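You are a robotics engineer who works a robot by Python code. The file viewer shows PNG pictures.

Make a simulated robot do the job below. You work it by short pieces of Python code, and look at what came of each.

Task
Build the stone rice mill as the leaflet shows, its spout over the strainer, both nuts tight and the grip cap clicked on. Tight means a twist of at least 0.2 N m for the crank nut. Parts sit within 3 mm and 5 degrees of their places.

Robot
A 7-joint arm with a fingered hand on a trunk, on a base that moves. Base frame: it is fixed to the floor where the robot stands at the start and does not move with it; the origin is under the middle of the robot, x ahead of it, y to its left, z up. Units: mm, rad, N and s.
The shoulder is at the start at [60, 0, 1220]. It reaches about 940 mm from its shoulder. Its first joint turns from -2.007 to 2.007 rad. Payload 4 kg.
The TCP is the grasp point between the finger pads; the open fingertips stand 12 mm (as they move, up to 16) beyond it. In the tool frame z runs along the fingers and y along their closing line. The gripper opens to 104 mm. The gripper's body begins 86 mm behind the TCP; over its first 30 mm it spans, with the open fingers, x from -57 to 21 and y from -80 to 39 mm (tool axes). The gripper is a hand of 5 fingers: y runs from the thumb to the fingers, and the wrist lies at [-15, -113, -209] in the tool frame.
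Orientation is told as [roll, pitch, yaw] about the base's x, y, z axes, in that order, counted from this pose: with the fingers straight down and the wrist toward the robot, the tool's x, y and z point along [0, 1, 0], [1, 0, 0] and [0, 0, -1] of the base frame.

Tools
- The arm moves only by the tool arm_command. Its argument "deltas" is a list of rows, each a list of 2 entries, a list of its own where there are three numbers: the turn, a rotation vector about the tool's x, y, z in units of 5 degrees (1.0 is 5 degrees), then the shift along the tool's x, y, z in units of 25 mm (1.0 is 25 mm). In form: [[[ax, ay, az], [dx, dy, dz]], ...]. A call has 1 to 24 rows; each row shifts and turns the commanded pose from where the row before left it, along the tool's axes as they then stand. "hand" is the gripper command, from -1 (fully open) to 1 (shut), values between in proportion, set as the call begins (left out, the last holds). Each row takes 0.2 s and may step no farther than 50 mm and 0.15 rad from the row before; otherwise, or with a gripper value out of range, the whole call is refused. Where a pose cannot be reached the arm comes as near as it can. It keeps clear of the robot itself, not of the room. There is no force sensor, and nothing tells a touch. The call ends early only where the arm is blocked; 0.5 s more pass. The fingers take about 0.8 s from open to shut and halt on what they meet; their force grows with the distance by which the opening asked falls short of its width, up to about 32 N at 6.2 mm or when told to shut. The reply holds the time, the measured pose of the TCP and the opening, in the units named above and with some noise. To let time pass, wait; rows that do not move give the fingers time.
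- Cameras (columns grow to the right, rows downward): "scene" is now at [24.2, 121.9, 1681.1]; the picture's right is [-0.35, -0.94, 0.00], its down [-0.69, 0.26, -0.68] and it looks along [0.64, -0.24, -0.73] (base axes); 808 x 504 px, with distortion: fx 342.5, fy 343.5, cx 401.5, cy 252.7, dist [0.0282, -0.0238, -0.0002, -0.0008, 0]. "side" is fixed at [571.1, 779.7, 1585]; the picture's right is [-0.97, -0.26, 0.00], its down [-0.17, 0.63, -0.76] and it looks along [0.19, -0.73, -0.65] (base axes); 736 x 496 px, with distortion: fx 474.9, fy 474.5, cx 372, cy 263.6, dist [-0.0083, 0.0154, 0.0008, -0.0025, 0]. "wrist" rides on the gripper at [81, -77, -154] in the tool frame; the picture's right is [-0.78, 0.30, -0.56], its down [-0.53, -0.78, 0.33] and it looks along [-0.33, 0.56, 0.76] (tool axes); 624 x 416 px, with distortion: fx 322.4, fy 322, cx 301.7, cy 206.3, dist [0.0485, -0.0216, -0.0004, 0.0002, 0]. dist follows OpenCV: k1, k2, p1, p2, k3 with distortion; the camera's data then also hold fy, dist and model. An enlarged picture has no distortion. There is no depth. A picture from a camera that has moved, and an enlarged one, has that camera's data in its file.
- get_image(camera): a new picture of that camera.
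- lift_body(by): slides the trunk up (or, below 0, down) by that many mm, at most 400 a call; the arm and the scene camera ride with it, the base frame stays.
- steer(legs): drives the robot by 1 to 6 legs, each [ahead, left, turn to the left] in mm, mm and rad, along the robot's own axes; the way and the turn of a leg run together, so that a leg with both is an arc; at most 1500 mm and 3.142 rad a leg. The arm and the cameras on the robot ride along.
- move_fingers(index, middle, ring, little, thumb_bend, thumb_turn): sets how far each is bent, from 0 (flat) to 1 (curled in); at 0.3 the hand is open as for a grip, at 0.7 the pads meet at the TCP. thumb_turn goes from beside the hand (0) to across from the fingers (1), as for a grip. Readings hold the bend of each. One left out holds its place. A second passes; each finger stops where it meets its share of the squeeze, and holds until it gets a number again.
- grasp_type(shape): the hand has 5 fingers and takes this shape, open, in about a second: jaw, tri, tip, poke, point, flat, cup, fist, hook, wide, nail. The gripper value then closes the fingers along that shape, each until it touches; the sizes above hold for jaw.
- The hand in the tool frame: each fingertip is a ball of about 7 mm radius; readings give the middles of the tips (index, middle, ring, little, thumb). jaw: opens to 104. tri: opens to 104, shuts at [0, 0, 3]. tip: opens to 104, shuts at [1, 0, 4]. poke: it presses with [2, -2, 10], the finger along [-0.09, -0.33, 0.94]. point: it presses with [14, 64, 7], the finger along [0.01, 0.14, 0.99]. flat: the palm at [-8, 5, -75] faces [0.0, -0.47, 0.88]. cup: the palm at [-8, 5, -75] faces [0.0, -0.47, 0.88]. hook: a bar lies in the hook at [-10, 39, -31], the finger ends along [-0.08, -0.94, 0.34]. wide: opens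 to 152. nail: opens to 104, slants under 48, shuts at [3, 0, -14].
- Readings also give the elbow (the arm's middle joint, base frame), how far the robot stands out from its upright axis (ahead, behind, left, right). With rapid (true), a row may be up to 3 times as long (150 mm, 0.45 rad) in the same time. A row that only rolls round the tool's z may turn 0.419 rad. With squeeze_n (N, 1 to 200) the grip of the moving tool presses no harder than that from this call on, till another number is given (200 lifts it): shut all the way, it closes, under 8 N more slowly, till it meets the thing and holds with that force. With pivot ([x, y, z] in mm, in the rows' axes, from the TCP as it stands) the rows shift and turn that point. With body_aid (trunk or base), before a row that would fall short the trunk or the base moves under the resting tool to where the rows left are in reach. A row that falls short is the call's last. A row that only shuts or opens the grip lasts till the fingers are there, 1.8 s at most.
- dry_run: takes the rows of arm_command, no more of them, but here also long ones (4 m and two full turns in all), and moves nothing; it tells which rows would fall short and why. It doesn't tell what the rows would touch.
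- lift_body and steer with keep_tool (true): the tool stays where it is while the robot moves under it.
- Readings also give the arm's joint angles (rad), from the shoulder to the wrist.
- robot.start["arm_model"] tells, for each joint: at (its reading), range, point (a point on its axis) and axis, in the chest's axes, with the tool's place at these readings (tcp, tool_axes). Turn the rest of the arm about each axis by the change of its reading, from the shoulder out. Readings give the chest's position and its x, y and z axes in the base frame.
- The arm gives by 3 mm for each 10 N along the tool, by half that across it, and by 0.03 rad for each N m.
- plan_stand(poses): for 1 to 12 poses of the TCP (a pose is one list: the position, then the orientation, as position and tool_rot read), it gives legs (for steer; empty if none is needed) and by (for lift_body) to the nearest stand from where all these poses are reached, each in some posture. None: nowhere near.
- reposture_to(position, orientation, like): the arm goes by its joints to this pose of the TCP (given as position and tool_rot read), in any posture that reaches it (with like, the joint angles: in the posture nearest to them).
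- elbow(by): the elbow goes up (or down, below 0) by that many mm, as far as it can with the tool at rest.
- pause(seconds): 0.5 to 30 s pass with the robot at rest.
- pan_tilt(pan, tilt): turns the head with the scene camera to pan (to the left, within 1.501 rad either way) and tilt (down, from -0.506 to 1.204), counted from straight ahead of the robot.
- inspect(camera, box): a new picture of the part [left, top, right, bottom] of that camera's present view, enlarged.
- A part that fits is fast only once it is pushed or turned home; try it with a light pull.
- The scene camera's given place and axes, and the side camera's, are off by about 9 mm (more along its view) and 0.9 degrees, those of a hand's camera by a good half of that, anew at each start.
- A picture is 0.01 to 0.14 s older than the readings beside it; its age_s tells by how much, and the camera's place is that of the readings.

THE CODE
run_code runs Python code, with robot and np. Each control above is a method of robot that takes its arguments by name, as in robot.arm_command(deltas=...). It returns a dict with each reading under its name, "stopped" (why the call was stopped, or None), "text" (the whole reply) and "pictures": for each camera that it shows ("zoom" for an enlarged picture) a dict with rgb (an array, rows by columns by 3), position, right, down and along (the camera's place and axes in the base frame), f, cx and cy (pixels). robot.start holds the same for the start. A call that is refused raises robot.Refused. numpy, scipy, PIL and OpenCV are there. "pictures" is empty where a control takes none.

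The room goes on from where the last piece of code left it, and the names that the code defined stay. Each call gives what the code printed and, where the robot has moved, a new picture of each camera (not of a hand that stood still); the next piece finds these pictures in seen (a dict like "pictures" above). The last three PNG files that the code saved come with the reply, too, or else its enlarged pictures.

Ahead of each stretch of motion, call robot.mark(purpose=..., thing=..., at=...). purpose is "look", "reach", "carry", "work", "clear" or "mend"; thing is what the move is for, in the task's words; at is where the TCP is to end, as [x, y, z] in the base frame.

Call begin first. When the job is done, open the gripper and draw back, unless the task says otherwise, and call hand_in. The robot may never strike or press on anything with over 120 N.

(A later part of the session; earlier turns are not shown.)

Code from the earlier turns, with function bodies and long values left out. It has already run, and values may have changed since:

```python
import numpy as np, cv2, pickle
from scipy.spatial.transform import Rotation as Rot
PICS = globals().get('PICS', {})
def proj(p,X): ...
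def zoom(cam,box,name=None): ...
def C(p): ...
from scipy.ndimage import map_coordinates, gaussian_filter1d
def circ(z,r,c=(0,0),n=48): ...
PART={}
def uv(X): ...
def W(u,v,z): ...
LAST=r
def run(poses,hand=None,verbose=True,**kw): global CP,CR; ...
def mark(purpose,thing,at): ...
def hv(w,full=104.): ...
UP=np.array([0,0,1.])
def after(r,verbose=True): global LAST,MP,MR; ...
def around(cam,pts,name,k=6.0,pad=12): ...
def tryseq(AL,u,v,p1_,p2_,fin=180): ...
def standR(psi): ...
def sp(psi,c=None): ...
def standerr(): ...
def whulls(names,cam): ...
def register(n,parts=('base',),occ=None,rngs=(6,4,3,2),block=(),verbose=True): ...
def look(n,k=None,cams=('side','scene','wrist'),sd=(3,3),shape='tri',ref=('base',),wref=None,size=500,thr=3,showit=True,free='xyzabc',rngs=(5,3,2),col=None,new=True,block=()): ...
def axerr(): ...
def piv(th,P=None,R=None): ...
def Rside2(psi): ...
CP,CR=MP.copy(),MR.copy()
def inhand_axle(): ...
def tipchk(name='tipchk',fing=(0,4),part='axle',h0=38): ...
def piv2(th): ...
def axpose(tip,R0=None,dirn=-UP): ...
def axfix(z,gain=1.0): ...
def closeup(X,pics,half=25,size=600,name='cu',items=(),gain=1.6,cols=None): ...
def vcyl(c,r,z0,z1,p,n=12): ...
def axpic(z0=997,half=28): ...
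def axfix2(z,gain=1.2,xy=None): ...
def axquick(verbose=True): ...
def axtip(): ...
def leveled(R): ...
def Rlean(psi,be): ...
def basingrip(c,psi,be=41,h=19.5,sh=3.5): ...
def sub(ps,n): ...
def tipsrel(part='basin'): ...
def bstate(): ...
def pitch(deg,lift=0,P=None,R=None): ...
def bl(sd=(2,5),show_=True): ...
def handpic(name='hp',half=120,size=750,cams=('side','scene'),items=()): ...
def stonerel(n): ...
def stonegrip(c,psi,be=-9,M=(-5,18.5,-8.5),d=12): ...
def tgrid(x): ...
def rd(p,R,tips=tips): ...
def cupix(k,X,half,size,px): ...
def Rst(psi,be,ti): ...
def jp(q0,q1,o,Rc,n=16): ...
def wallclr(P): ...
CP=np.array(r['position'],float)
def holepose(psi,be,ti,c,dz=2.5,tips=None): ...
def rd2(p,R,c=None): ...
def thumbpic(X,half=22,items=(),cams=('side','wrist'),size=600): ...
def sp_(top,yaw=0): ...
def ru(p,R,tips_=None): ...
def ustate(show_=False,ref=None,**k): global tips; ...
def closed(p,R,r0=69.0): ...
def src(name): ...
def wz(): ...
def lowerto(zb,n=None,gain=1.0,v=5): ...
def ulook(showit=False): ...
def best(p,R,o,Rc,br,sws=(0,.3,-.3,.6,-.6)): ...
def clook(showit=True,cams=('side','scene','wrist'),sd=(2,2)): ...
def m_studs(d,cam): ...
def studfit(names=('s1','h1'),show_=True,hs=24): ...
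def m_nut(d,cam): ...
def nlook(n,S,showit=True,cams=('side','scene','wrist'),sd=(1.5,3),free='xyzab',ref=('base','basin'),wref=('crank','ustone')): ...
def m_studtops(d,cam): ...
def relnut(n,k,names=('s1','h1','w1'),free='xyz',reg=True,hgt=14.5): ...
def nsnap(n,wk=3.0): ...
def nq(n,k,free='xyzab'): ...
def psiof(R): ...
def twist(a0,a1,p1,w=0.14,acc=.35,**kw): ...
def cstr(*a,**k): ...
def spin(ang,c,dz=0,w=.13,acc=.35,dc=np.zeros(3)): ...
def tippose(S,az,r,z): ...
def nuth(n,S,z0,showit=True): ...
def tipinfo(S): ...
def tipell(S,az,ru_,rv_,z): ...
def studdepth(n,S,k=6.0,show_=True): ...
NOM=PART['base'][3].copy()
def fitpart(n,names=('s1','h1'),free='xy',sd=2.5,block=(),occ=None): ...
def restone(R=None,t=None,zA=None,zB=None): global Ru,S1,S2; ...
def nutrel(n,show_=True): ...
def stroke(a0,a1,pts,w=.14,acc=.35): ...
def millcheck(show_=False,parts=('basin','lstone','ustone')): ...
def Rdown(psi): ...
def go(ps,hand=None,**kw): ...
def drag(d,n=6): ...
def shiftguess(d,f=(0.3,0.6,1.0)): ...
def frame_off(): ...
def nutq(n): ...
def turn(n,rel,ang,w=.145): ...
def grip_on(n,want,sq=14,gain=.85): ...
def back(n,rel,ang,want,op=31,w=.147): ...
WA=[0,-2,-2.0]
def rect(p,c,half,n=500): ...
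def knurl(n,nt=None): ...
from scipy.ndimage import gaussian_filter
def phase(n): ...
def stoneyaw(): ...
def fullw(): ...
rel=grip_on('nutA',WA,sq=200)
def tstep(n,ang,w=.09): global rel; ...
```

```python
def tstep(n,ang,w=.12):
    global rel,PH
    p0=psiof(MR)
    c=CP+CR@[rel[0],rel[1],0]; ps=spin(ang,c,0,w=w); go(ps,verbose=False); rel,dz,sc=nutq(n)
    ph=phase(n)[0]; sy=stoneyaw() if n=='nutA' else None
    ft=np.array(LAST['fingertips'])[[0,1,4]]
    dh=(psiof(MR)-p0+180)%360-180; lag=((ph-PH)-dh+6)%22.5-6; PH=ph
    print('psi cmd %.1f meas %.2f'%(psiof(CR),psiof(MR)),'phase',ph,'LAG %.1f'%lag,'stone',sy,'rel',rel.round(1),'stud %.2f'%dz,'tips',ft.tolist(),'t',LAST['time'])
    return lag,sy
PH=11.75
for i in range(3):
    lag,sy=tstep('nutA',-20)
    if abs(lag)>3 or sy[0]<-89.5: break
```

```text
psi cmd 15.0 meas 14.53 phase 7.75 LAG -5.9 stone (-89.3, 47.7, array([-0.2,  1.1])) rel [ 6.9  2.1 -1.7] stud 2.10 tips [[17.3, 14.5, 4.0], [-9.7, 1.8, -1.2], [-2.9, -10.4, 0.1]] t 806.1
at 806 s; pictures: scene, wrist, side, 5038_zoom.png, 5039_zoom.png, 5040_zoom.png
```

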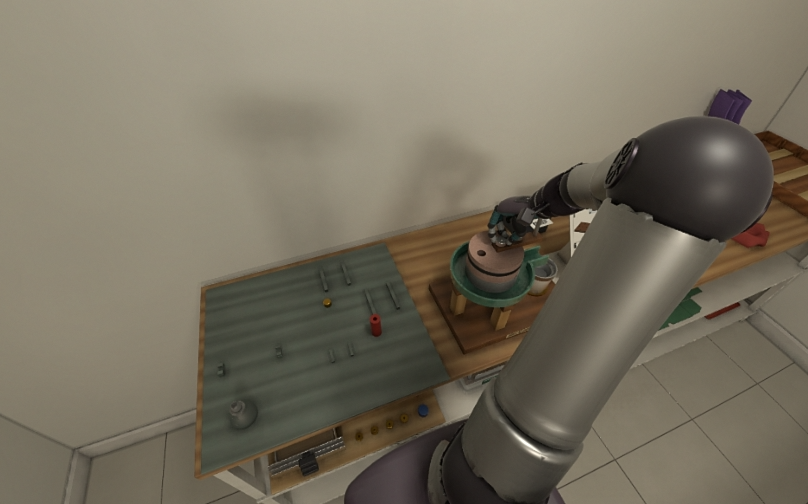

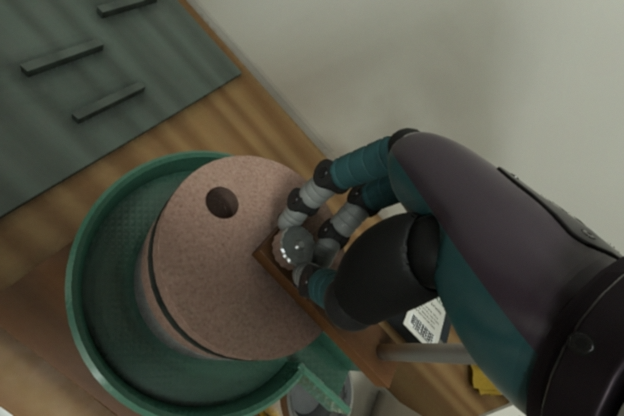

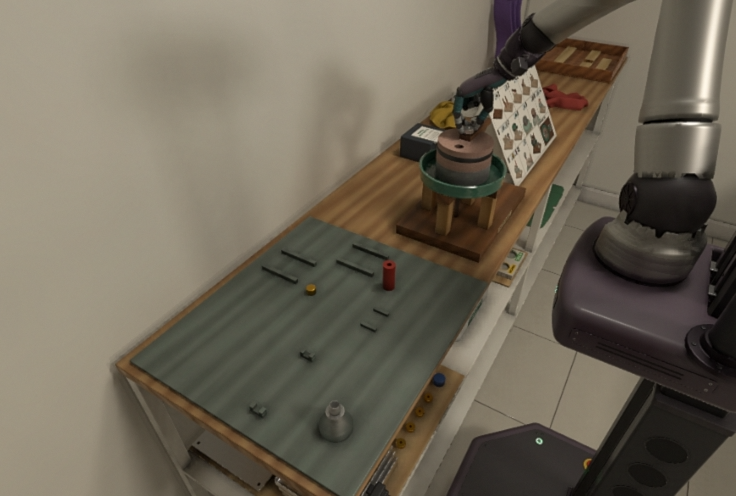

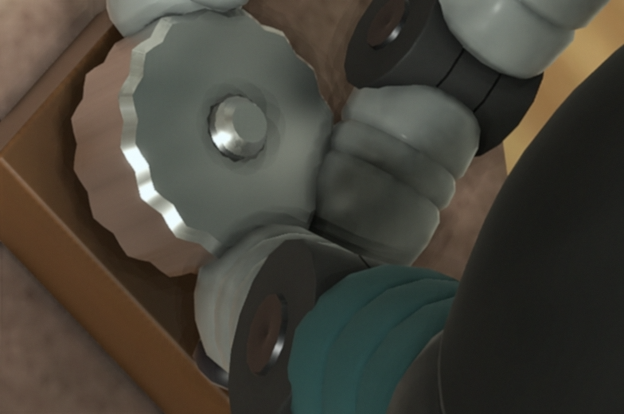

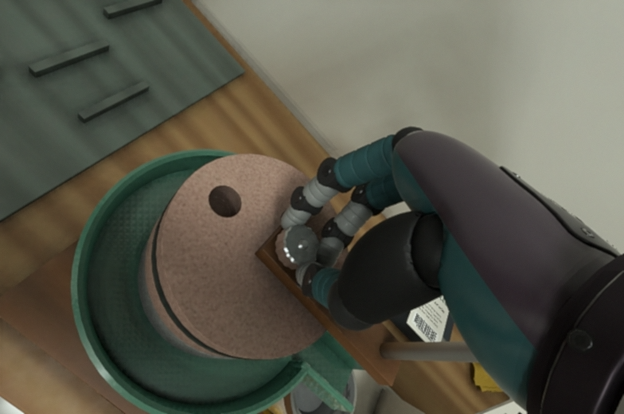

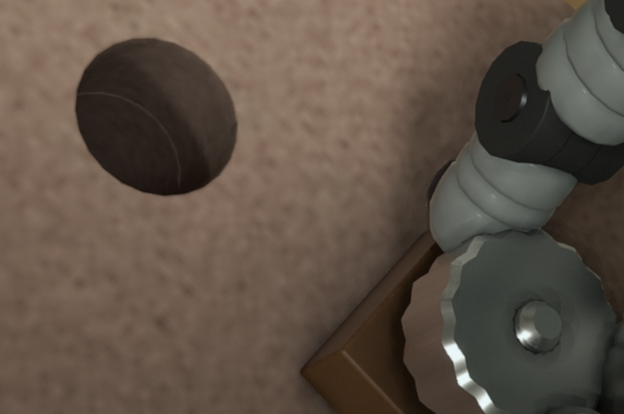

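```python
from scipy.optimize import least_squares
def camdelta(a,b):
    """rigid motion of the hand camera between two full pictures, from the bench and mat alone"""
    ga=gaussian_filter(a['rgb'].astype(float).mean(-1),1.0); gb=gaussian_filter(b['rgb'].astype(float).mean(-1),1.0)
    uu,vv=np.meshgrid(np.arange(500,1050,1.5),np.arange(-420,690,1.5)); z=np.where((vv>75)&(uu>520)&(uu<1000),858.5,851.)
    U=W(1,0,0)-W(0,0,0); V=W(0,1,0)-W(0,0,0); P=W(0,0,0)+uu.reshape(-1,1)*U+vv.reshape(-1,1)*V+z.reshape(-1,1)*UP
    pos=np.array(a['position']); ok=(P-pos)@np.array(a['along'])>50; P=P[ok]; q=proj(a,P)
    ok=(q[:,0]>8)&(q[:,0]<615)&(q[:,1]>8)&(q[:,1]<407)&~((q[:,0]>265)&(q[:,1]>115))
    # not hidden by the mill
    for zz,rr in((1095,75),(1050,75),(1025,118),(990,118)):
        X=pos+(P-pos)*((zz-pos[2])/(P[:,2]-pos[2]))[:,None]; ok&=np.linalg.norm((X-NOM)[:,:2],axis=1)>rr
    P=P[ok]; q=q[ok]; gy,gx=np.gradient(ga); g=map_coordinates(np.hypot(gx,gy),[q[:,1],q[:,0]],order=1); i=np.argsort(-g)[:9000]; P=P[i]; q=q[i]
    Ia=map_coordinates(ga,[q[:,1],q[:,0]],order=1)
    def f(x):
        Q=(P-MP)@Rot.from_rotvec(x[:3]*.01).as_matrix()+MP-x[3:6]; qq=proj(a,Q)
        return map_coordinates(gb,[qq[:,1],qq[:,0]],order=1,mode='nearest')*(1+x[6]*.01)+x[7]-Ia
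    r=least_squares(f,np.zeros(8),loss='soft_l1',f_scale=2,diff_step=None,x_scale=1,jac=lambda x:np.stack([(f(x+e*.02)-f(x-e*.02))/.04 for e in np.eye(8)],1))
    return np.degrees(uv(r.x[:3]*.01)).round(3),uv(r.x[3:6]).round(2),round(float(np.std(r.fun)),2),len(P)
A0=fullw(); A1=fullw(); print(camdelta(A0,A1)); q0=LAST['joint angles']
mark('mend','inner crank nut',CP)
run([(CP,CR)],hand=hv(34,102))
A2=fullw(); print(camdelta(A1,A2)); print(q0,LAST['joint angles'])
rel,dz,sc=nutq('nutA'); print(rel,dz,sc,phase('nutA'),stoneyaw(),LAST['fingertips'])
```

```text
(array([ 0.01, -0.01, -0.  ]), array([-0.04, -0.03, -0.06]), 0.31, 9000)
t 807.7 stopped None | tcp [ 671.9  -86.1 1120.9] err [-4.2 -3.1  7.1] [-2.5 -0.7  5.9] rot [-0.08  0.32 -0.11] | w 34.7 q [ 1.08  0.51  0.31  1.68  0.62  0.74 -1.5 ] cz 1219.7
(array([0.1 , 0.28, 0.33]), array([0.05, 4.9 , 0.63]), 1.12, 9000)
[1.082, 0.513, 0.309, 1.677, 0.625, 0.742, -1.499] [1.077, 0.511, 0.309, 1.681, 0.623, 0.745, -1.496]
[ 1.7   1.43 -0.97] 1.999999999999984 0.64 (np.float64(12.5), np.float32(2.83)) (-89.1, 47.7, array([-1.1, -0.6])) [[8.8, 24.6, 4.3], [-9.1, 25.2, 3.8], [-24.8, -6.6, -54.8], [-36.3, -8.9, -63.0], [-0.6, -25.2, 3.3]]
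at 808 s; pictures: scene, wrist, side, 5049_zoom.png, 5050_zoom.png, 5051_zoom.png
```

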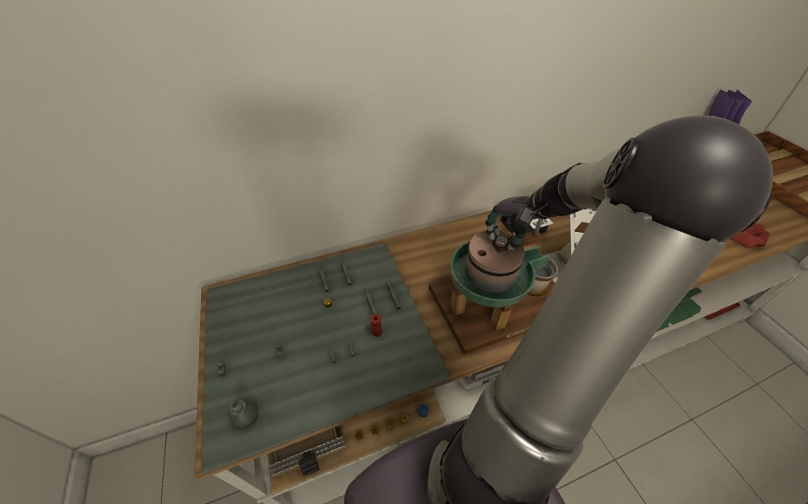

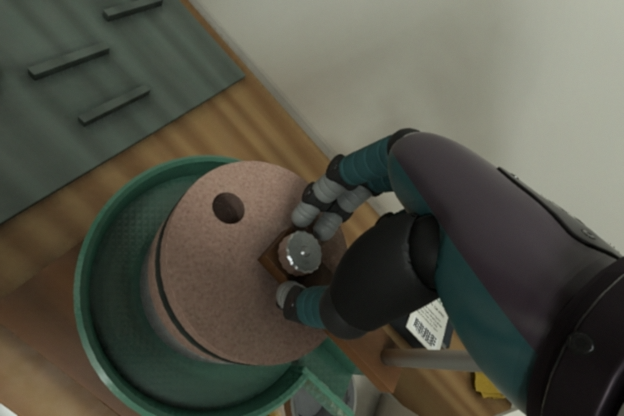

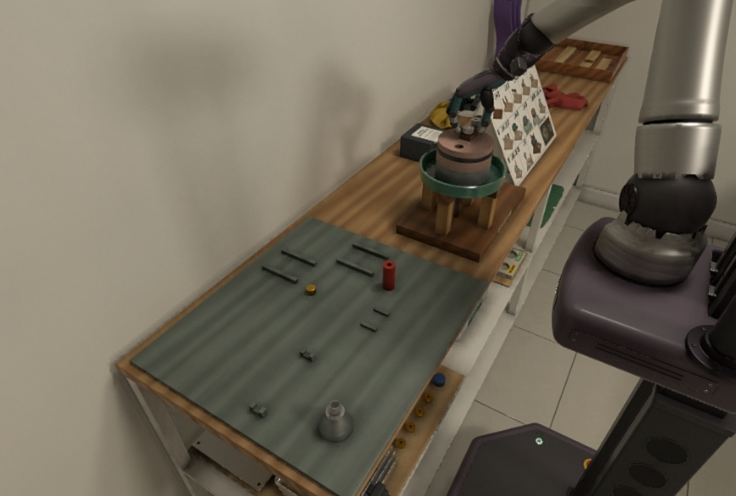

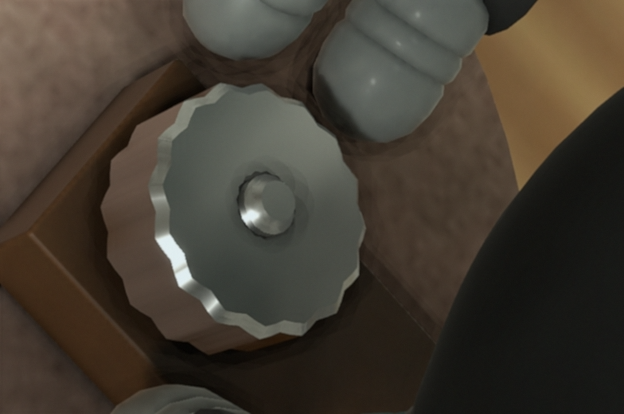

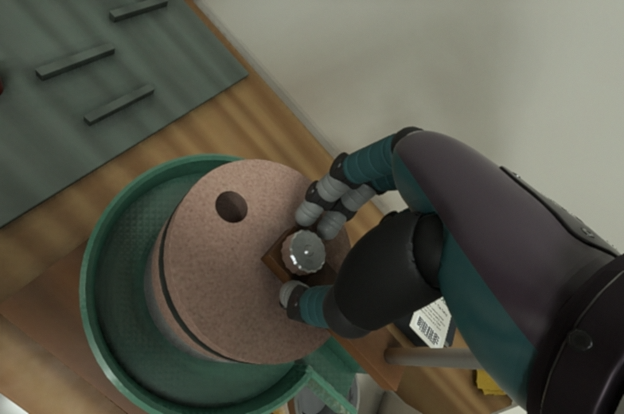

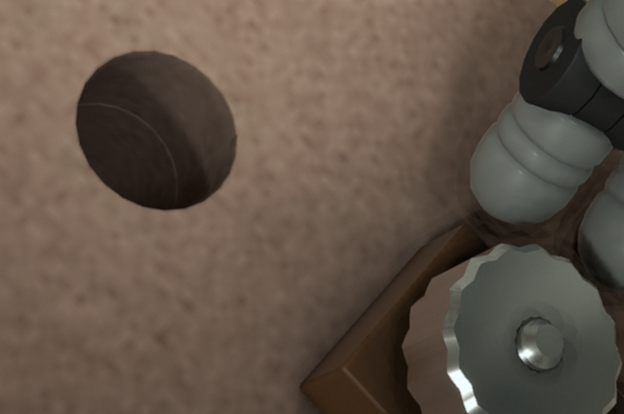

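```python
mark('work','inner crank nut',PART['nutA'][3])
WA=[-0.5,-1.5,-2.0]
rel=back('nutA',rel,88,WA); rel=grip_on('nutA',WA,sq=14); PH=phase('nutA')[0]; print(PH,LAST['fingertips'])
lag,sy=tstep('nutA',-40,w=.14)
```

```text
back to psi 103: nut in tool [ 1.2 -0.3 -1.4] tips y [ 22.8  23.2 -24. ] stud 2.10 t 811.0
  grip: nut in tool [-1.5  0.5 -0.9] w 16.4 stud 2.15 t 812.9
12.75 [[7.5, 14.0, 3.8], [-8.7, 14.4, 3.8], [-24.8, -5.9, -63.5], [-35.7, -7.2, -68.9], [-1.4, -17.5, 3.2]]
psi cmd 63.0 meas 63.05 phase 8.75 LAG 13.3 stone (-89.3, 47.5, array([ 0., -0.])) rel [-4.6  0.2 -1.3] stud -2.50 tips [[8.8, 11.3, 2.7], [-8.7, 14.4, 3.8], [3.4, -15.9, 2.2]] t 815.1
at 815 s; pictures: scene, wrist, side, 5072_zoom.png, 5073_zoom.png, 5074_zoom.png
```

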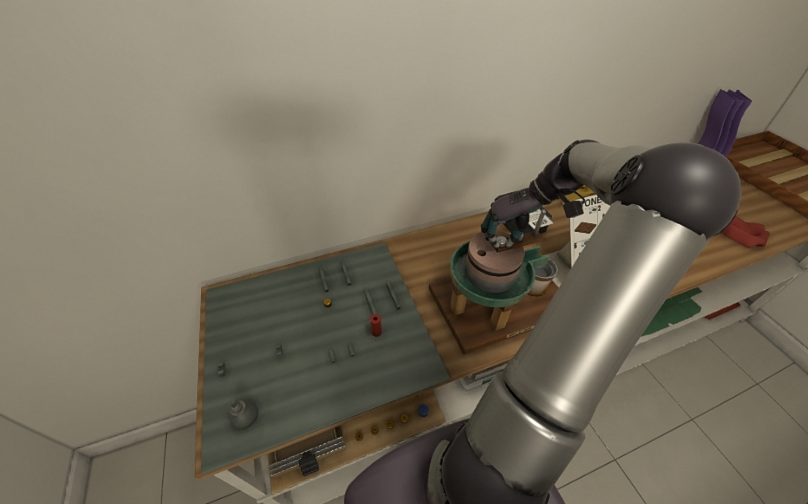

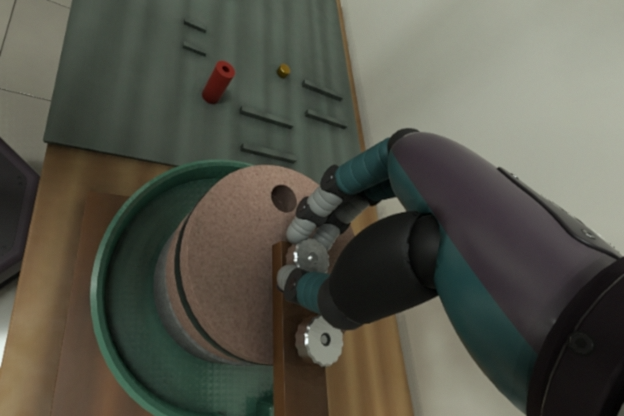

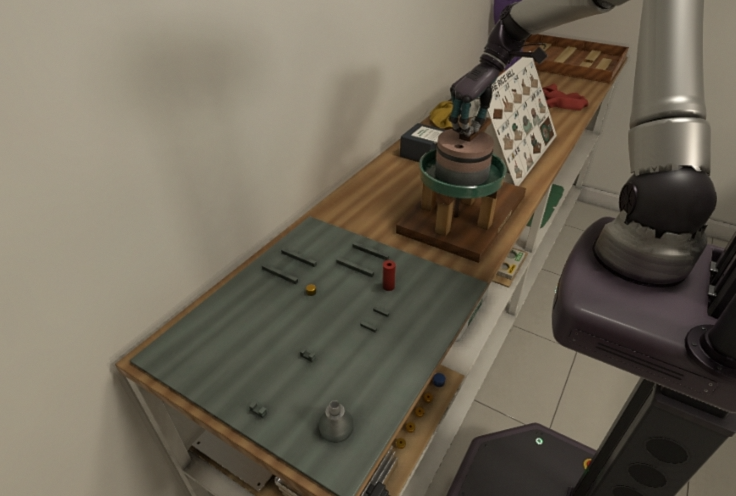

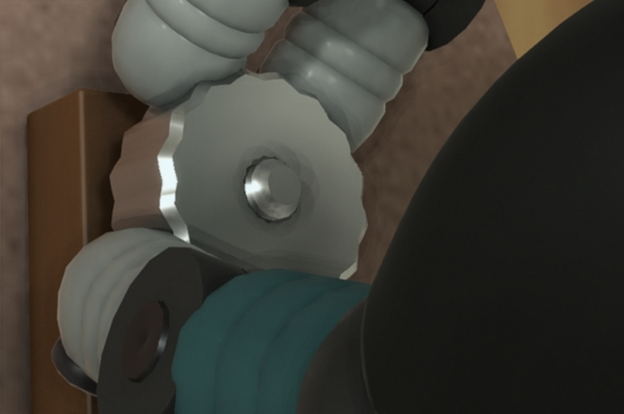

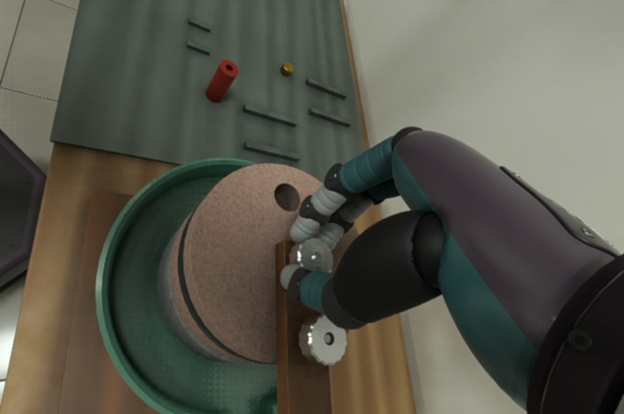

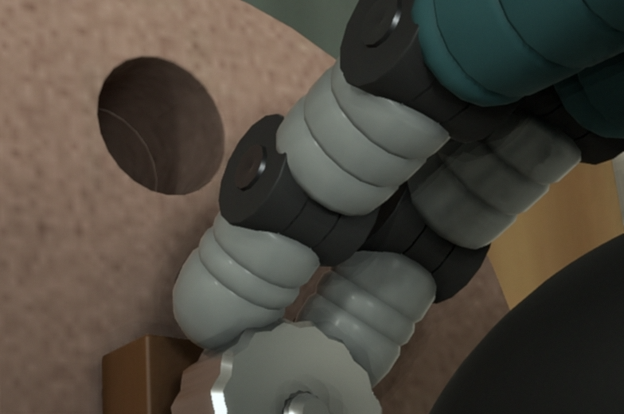

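```python
def tstep(n,ang,want,w=.12,g=.7):
    global rel,PH
    p0=psiof(MR); r0=rel.copy()
    d=MR@np.array([rel[0]-want[0],rel[1]-want[1],0])*g
    c=CP+CR@[rel[0],rel[1],0]; ps=spin(ang,c,0,w=w,dc=d); go(ps,verbose=False); rel,dz,sc=nutq(n)
    ph=phase(n)[0]; sy=stoneyaw() if n=='nutA' else None
    ft=np.array(LAST['fingertips'])[[0,1,4]]
    dh=(psiof(MR)-p0+180)%360-180; dn=(ph-PH-dh/2+11.25)%22.5-11.25+dh/2; PH=ph
    print('psi %.1f'%psiof(MR),'phase',ph,'hand %.1f NUT %.1f'%(dh,dn),'stone',sy,'rel',rel.round(1),'stud %.2f'%dz,'tips',ft.tolist(),'t',LAST['time'])
    return dn,sy
for i in range(3):
    dn,sy=tstep('nutA',-10,[-0.5,0])
    if sy[0]<-91 or abs(rel[0])>5.5: break
```

```text
psi 53.1 phase 8.25 hand -9.9 NUT -0.5 stone (-90.1, 47.8, array([1., 1.])) rel [-5.7  0.2 -1. ] stud -2.50 tips [[8.2, 9.9, 3.1], [-8.6, 15.9, 3.6], [0.7, -16.2, 3.1]] t 816.1
at 816 s; pictures: scene, wrist, side, 5081_zoom.png, 5082_zoom.png, 5083_zoom.png
```

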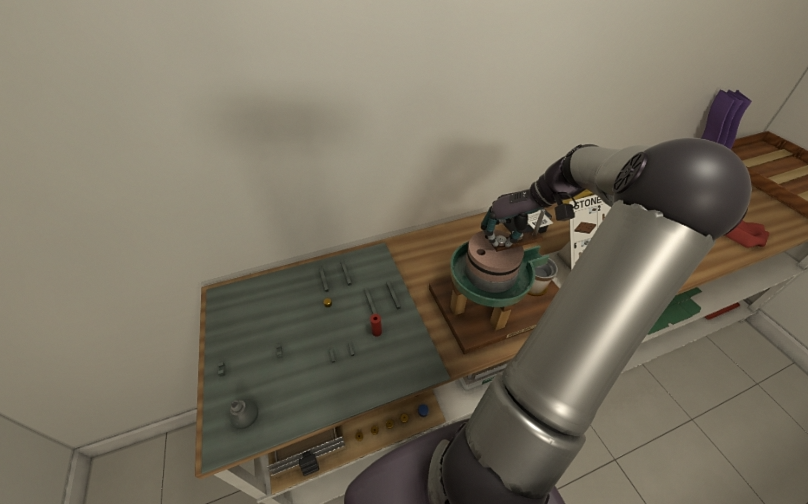

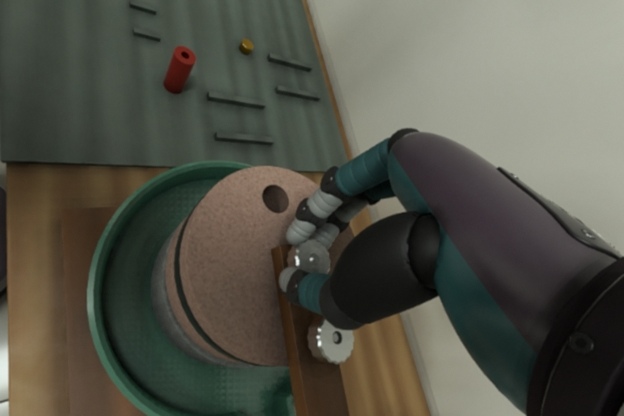

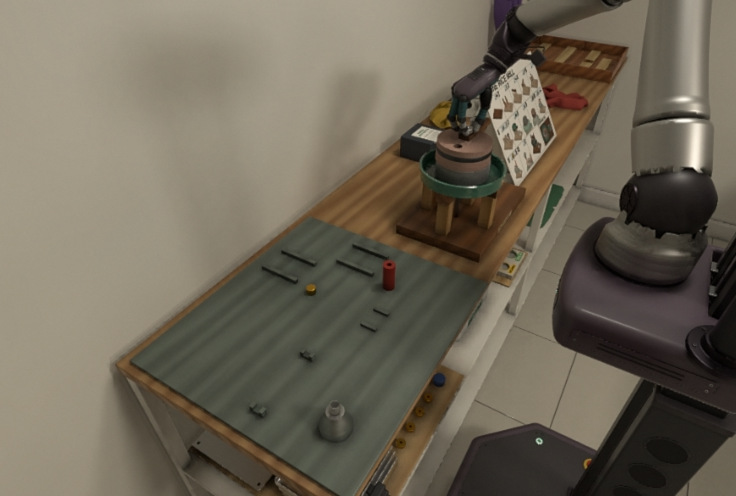

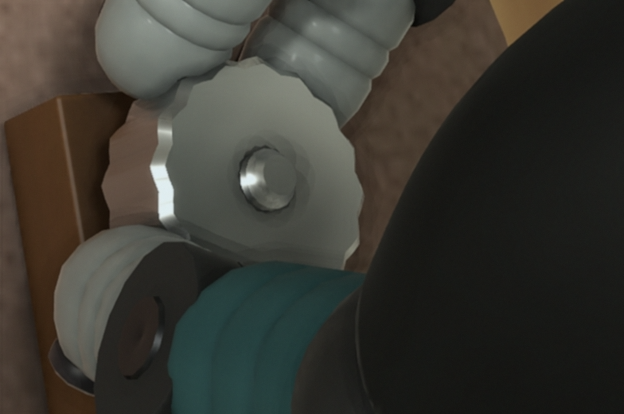

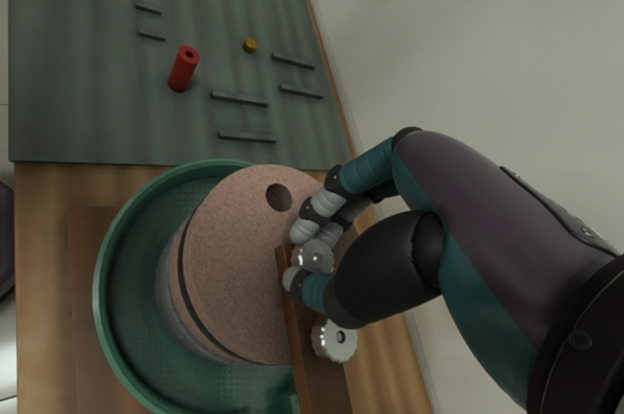

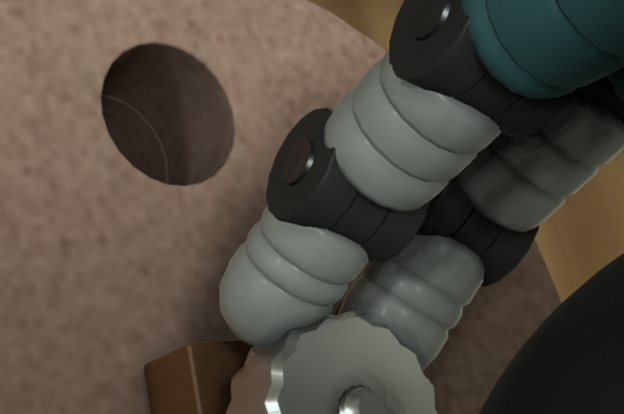

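```python
A1=fullw(); q0=LAST['joint angles']; print(phase('nutA'),stoneyaw())
run([(CP,CR)],hand=hv(33,102))
A2=fullw(); print(camdelta(A1,A2)); print(q0,LAST['joint angles'])
rel,dz,sc=nutq('nutA'); print(rel,dz,sc,phase('nutA'),stoneyaw(),LAST['fingertips'])
```

```text
(np.float64(8.25), np.float32(2.22)) (-90.2, 47.9, array([1.1, 1.1]))
t 817.6 stopped None | tcp [ 673.5  -79.5 1121.5] err [-4.8 -0.4  8.1] [-4.   0.1  6.2] rot [-0.19  0.33 -0.03] | w 34.5 q [ 1.1   0.7   0.41  1.4   0.41  1.2  -1.85] cz 1220.7
(array([-0.15, -0.19, -0.26]), array([ 3.14, -0.36,  1.78]), 1.73, 9000)
[1.098, 0.702, 0.405, 1.398, 0.405, 1.199, -1.855] [1.098, 0.7, 0.407, 1.396, 0.408, 1.196, -1.855]
[-3.   -1.57 -0.37] 2.1499999999999835 0.64 (np.float64(8.5), np.float32(2.81)) (-90.0, 47.7, array([1.1, 0.9])) [[8.6, 24.1, 4.0], [-8.5, 24.7, 4.3], [-24.8, -6.8, -56.9], [-37.3, -8.8, -63.9], [0.2, -24.7, 3.2]]
at 818 s; pictures: scene, wrist, side, 5093_zoom.png, 5094_zoom.png, 5095_zoom.png
```

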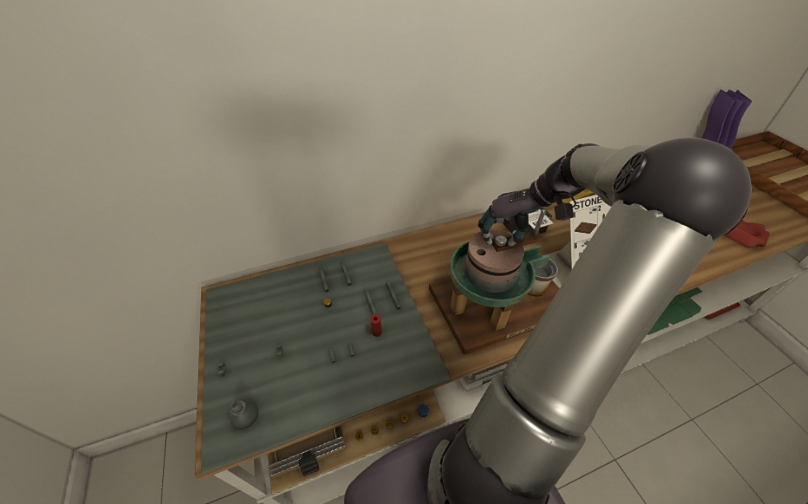

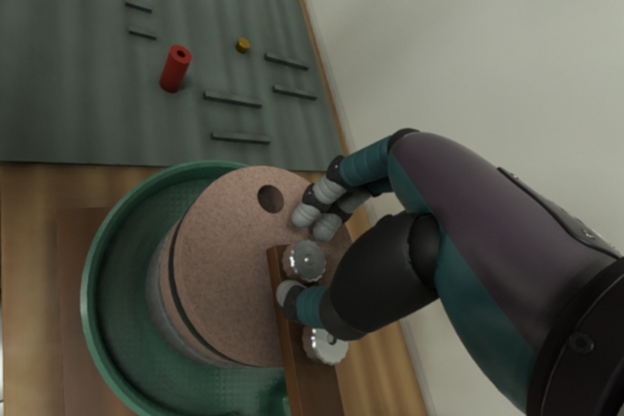

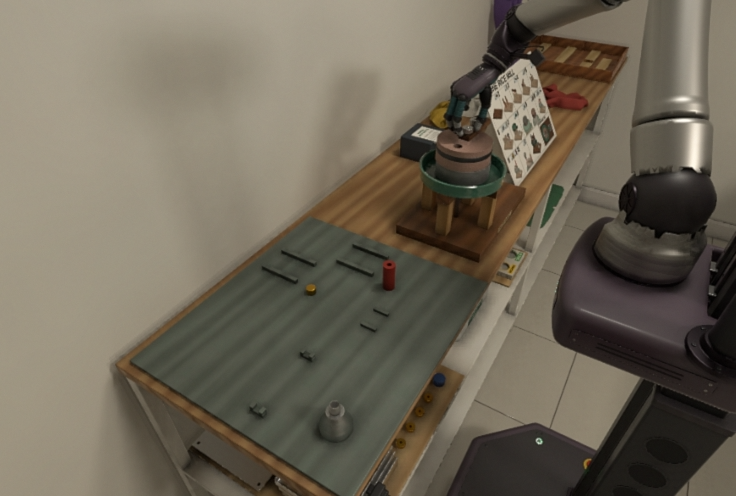

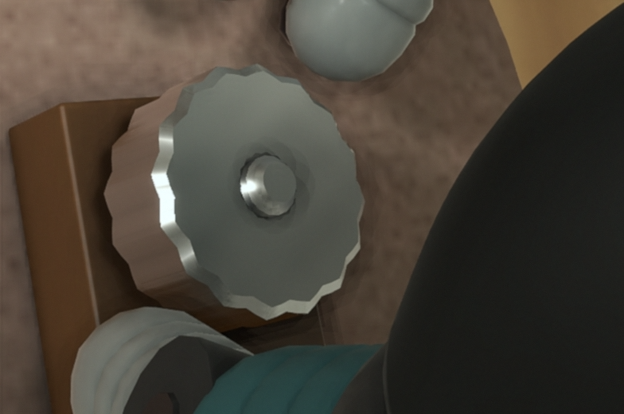

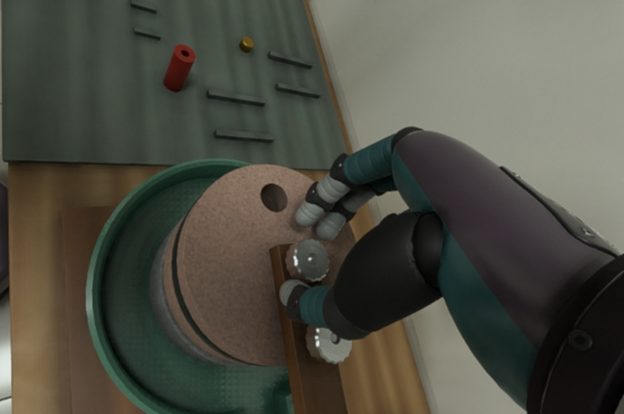

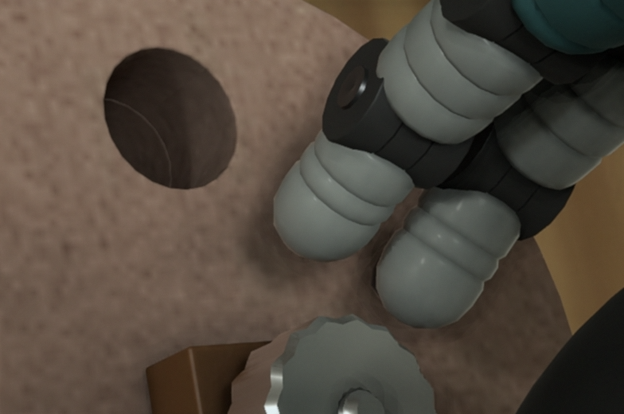

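```python
WT_=np.array([-1.0,-1.0,-2.4])
d=MR@(rel-WT_)*.9; print(uv(d))
run([(CP+d,CR)]*2,verbose=False); rel,dz,sc=nutq('nutA'); print(rel,LAST['fingertips'])
A1=fullw()
run([(CP,CR)],hand=1.0,squeeze_n=26,verbose=False); rel,dz,sc=nutq('nutA'); A2=fullw()
PH=phase('nutA')[0]; print(rel,PH,stoneyaw(),LAST['fingertips'],LAST['bend'],LAST['gripper_width'],LAST['time']); print(camdelta(A1,A2))
```

```text
[ 1.12 -1.5  -1.83]
[-1.11 -0.68 -2.25] [[8.6, 24.1, 4.0], [-8.5, 24.7, 4.3], [-24.7, -7.4, -54.7], [-36.9, -8.1, -61.6], [0.2, -24.7, 3.2]]
[-1.82  0.55 -2.04] 8.25 (-90.2, 47.9, array([0.9, 0.6])) [[8.9, 12.7, 4.0], [-9.7, 16.6, 3.0], [-25.1, -7.4, -58.2], [-35.7, -7.1, -63.9], [-0.8, -17.4, 3.0]] [0.65, 0.64, 0.97, 0.98, 0.62, 1.0] 19.4 819.8
(array([-0.03,  0.02, -0.06]), array([-1.09, -0.45, -0.24]), 1.17, 9000)
at 820 s; pictures: scene, wrist, side, 5108_zoom.png, 5109_zoom.png, 5110_zoom.png
```

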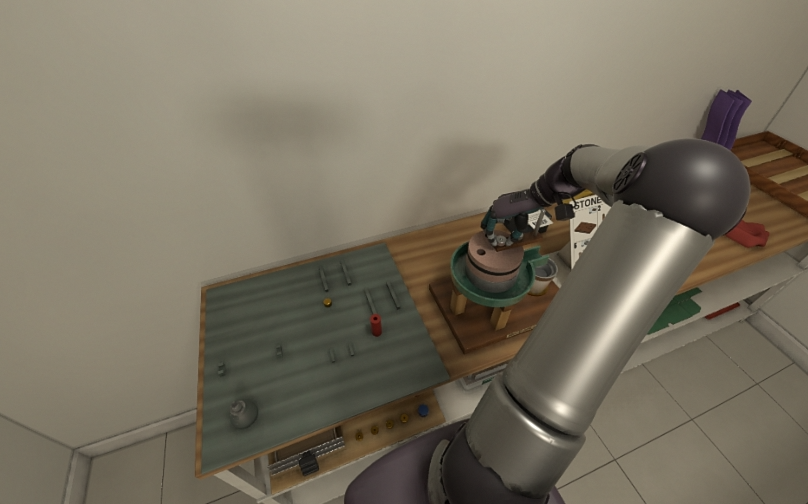

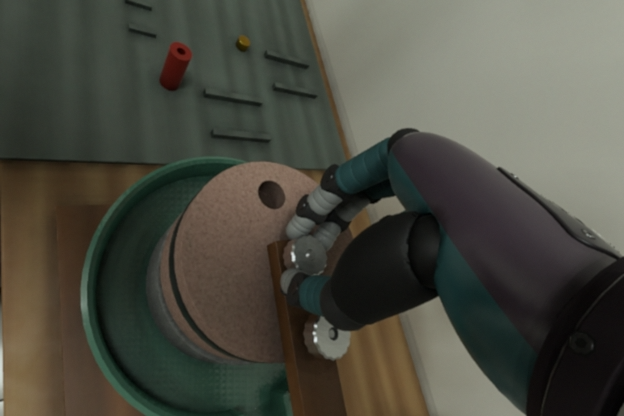

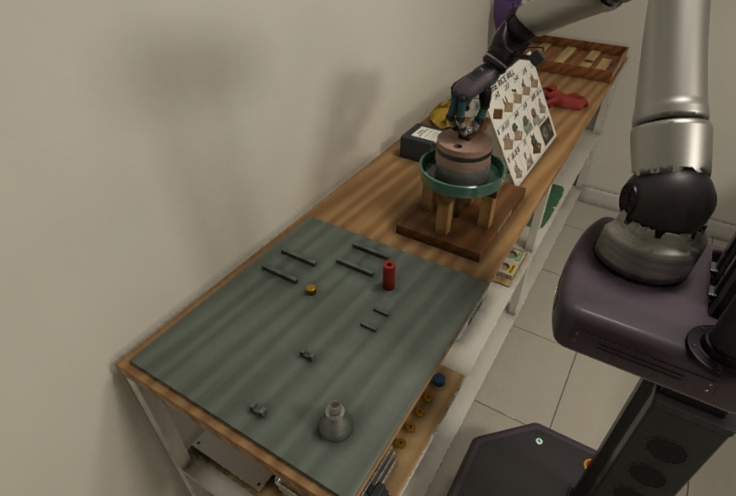

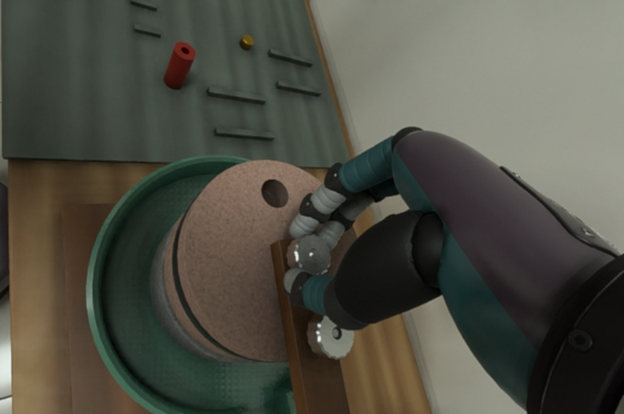

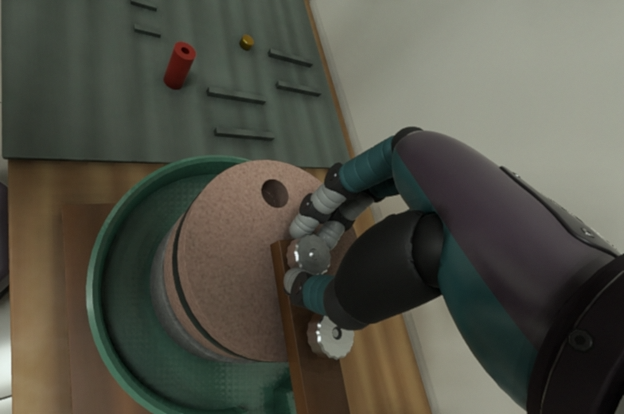

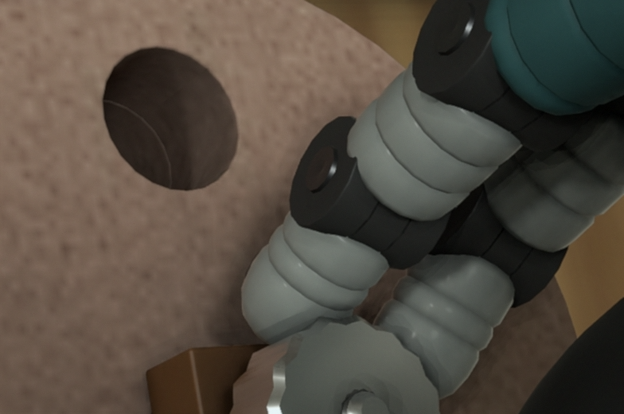

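```python
x0=rel[0]
for i in range(3):
    dn,sy=tstep('nutA',-4,[0,0],g=0)
    if sy[0]<-92 or abs(rel[0]-x0)>2.5: break
```

```text
psi 48.8 phase 9.25 hand -4.1 NUT 1.0 stone (-90.3, 47.4, array([-0.2,  0.9])) rel [-0.6  0.5 -3.3] stud 2.15 tips [[11.4, 11.9, 3.6], [-9.6, 15.2, 2.1], [0.0, -15.9, 1.5]] t 820.6
psi 44.7 phase 8.75 hand -4.0 NUT -0.5 stone (-90.2, 47.7, array([2. , 0.5])) rel [-1.1  1.3 -2.5] stud 2.15 tips [[11.4, 11.9, 3.6], [-9.6, 15.2, 2.1], [-1.0, -16.5, 2.3]] t 821.4
psi 40.9 phase 8.25 hand -3.9 NUT -0.5 stone (-90.2, 47.6, array([1.8, 2. ])) rel [-2.8  0.3 -2.9] stud 2.15 tips [[5.8, 13.0, 4.2], [-10.1, 14.8, 1.8], [-2.8, -16.9, 2.2]] t 822.5
at 822 s; pictures: scene, wrist, side, 5133_zoom.png, 5134_zoom.png, 5135_zoom.png
```

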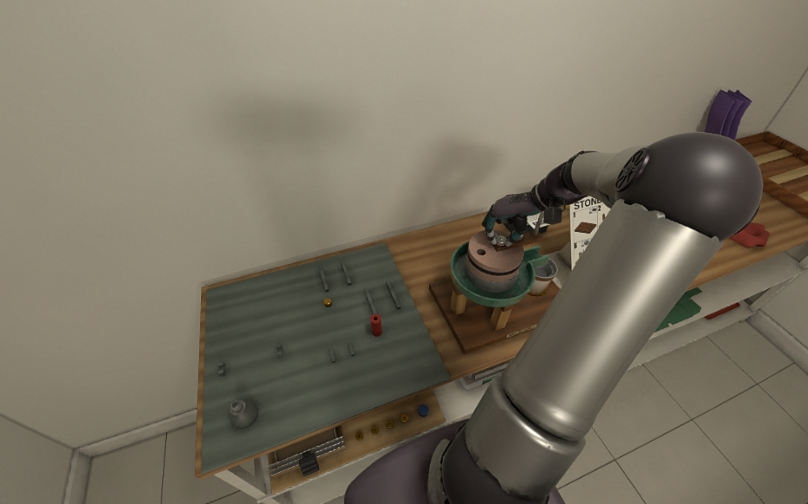

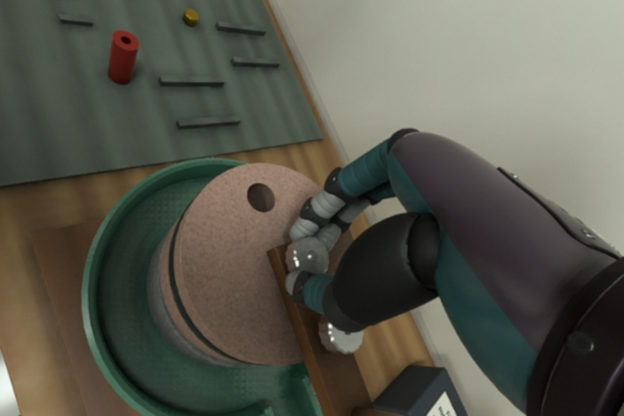

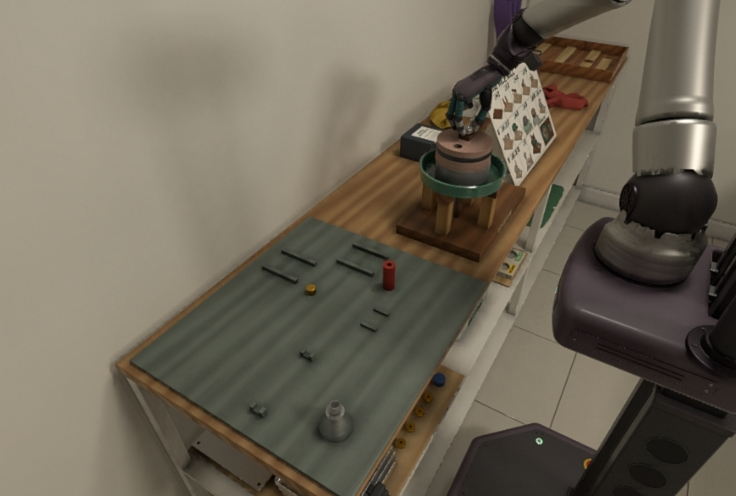

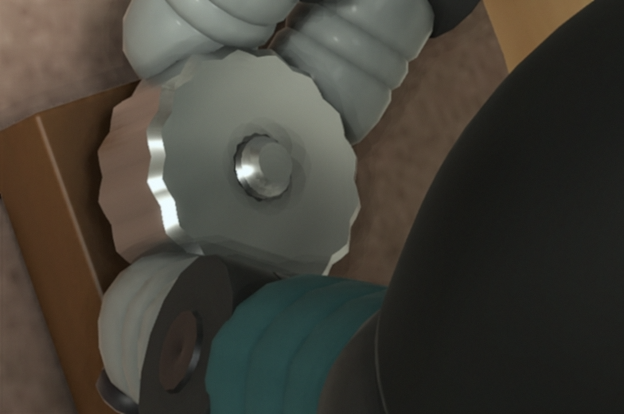

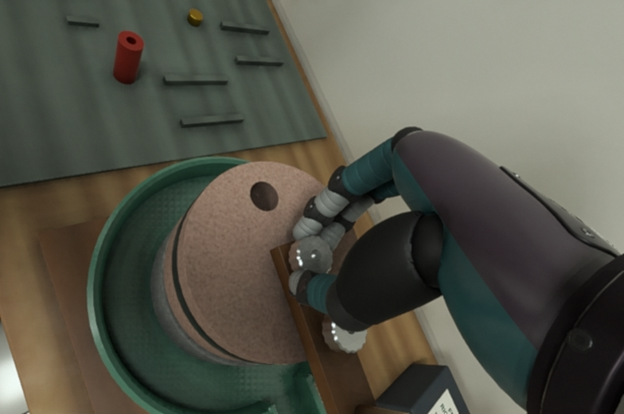

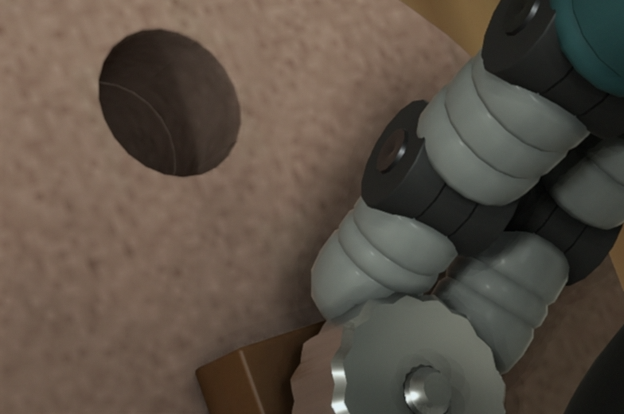

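```python
for i in range(3):
    A1=fullw()
    dn,sy=tstep('nutA',-5,[0,0],g=0); print(LAST['bend'],LAST['gripper_width'])
    ft=np.array(LAST['fingertips'])
    if sy[0]<-92 or abs(rel[0]+1.5)>3 or ft[0,0]>13.5: break
```

```text
psi 36.0 phase 7.25 hand -4.9 NUT -1.0 stone (-90.3, 47.5, array([ 1. , -0.4])) rel [-1.4  0.2 -3.8] stud 2.15 tips [[8.8, 11.8, 4.2], [-8.3, 15.0, 1.9], [-2.8, -16.9, 2.2]] t 823.4
[0.66, 0.65, 1.0, 1.0, 0.62, 1.0] 14.9
psi 31.3 phase 6.25 hand -4.7 NUT -1.0 stone (-90.2, 47.8, array([ 2.3, -0.1])) rel [-1.9  0.7 -2.9] stud 2.15 tips [[9.5, 10.9, 3.3], [-8.3, 15.0, 1.9], [-2.8, -16.9, 2.2]] t 824.3
[0.67, 0.65, 1.0, 1.0, 0.62, 1.0] 14.9
psi 26.5 phase 2.75 hand -4.8 NUT -3.5 stone (-90.3, 47.5, array([2.3, 0.9])) rel [-1.1  0.1 -3.7] stud 2.10 tips [[9.5, 10.9, 3.3], [-8.3, 15.0, 1.9], [-2.7, -16.6, 2.4]] t 825.0
[0.67, 0.65, 1.0, 1.0, 0.62, 1.0] 14.7
at 825 s; pictures: scene, wrist, side, 5161_zoom.png, 5162_zoom.png, 5163_zoom.png
```

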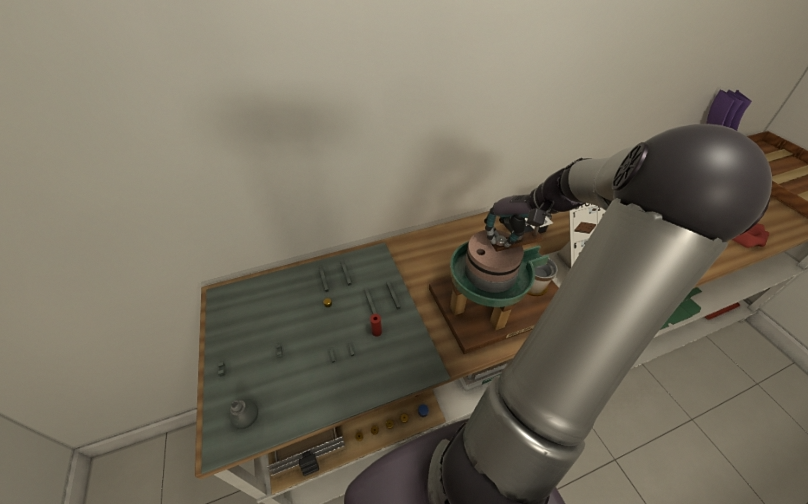

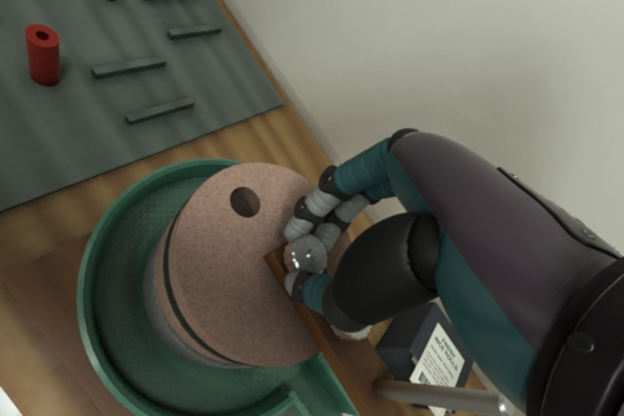

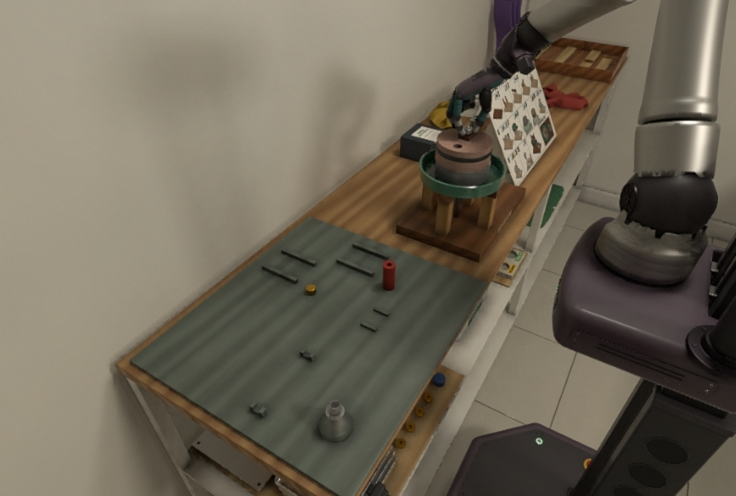

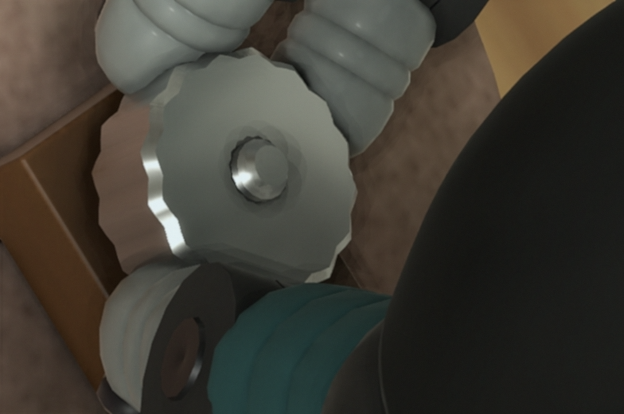

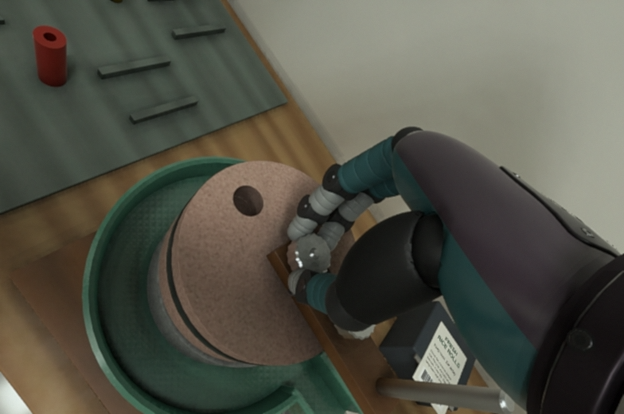

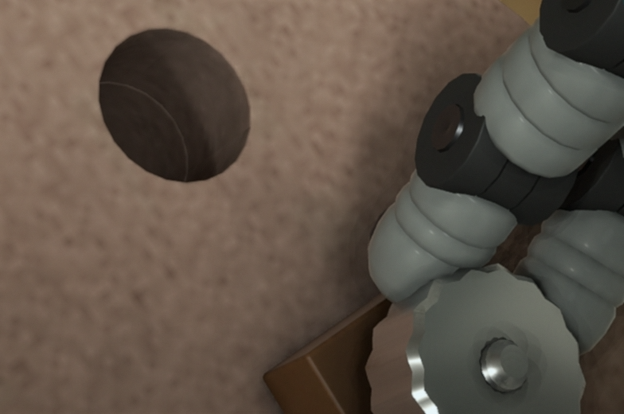

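```python
for i in range(4):
    dn,sy=tstep('nutA',-7,[-1.3,0.4],g=0.4); print(LAST['bend'],LAST['gripper_width'])
    ft=np.array(LAST['fingertips'])
    if sy[0]<-92 or abs(rel[0]+1.5)>3 or ft[0,0]>13.5: break
```

```text
psi 19.0 phase 1.25 hand -7.5 NUT -1.5 stone (-91.9, 48.2, array([-1.6, -2.1])) rel [ -5.9 -10.   -2.5] stud 2.05 tips [[9.4, 5.3, 2.3], [-7.7, 7.7, 1.4], [11.0, 2.3, -3.0]] t 826.1
[0.71, 0.71, 1.0, 1.0, 0.7, 0.97] 8.4
at 826 s; pictures: scene, wrist, side, 5170_zoom.png, 5171_zoom.png, 5172_zoom.png
```

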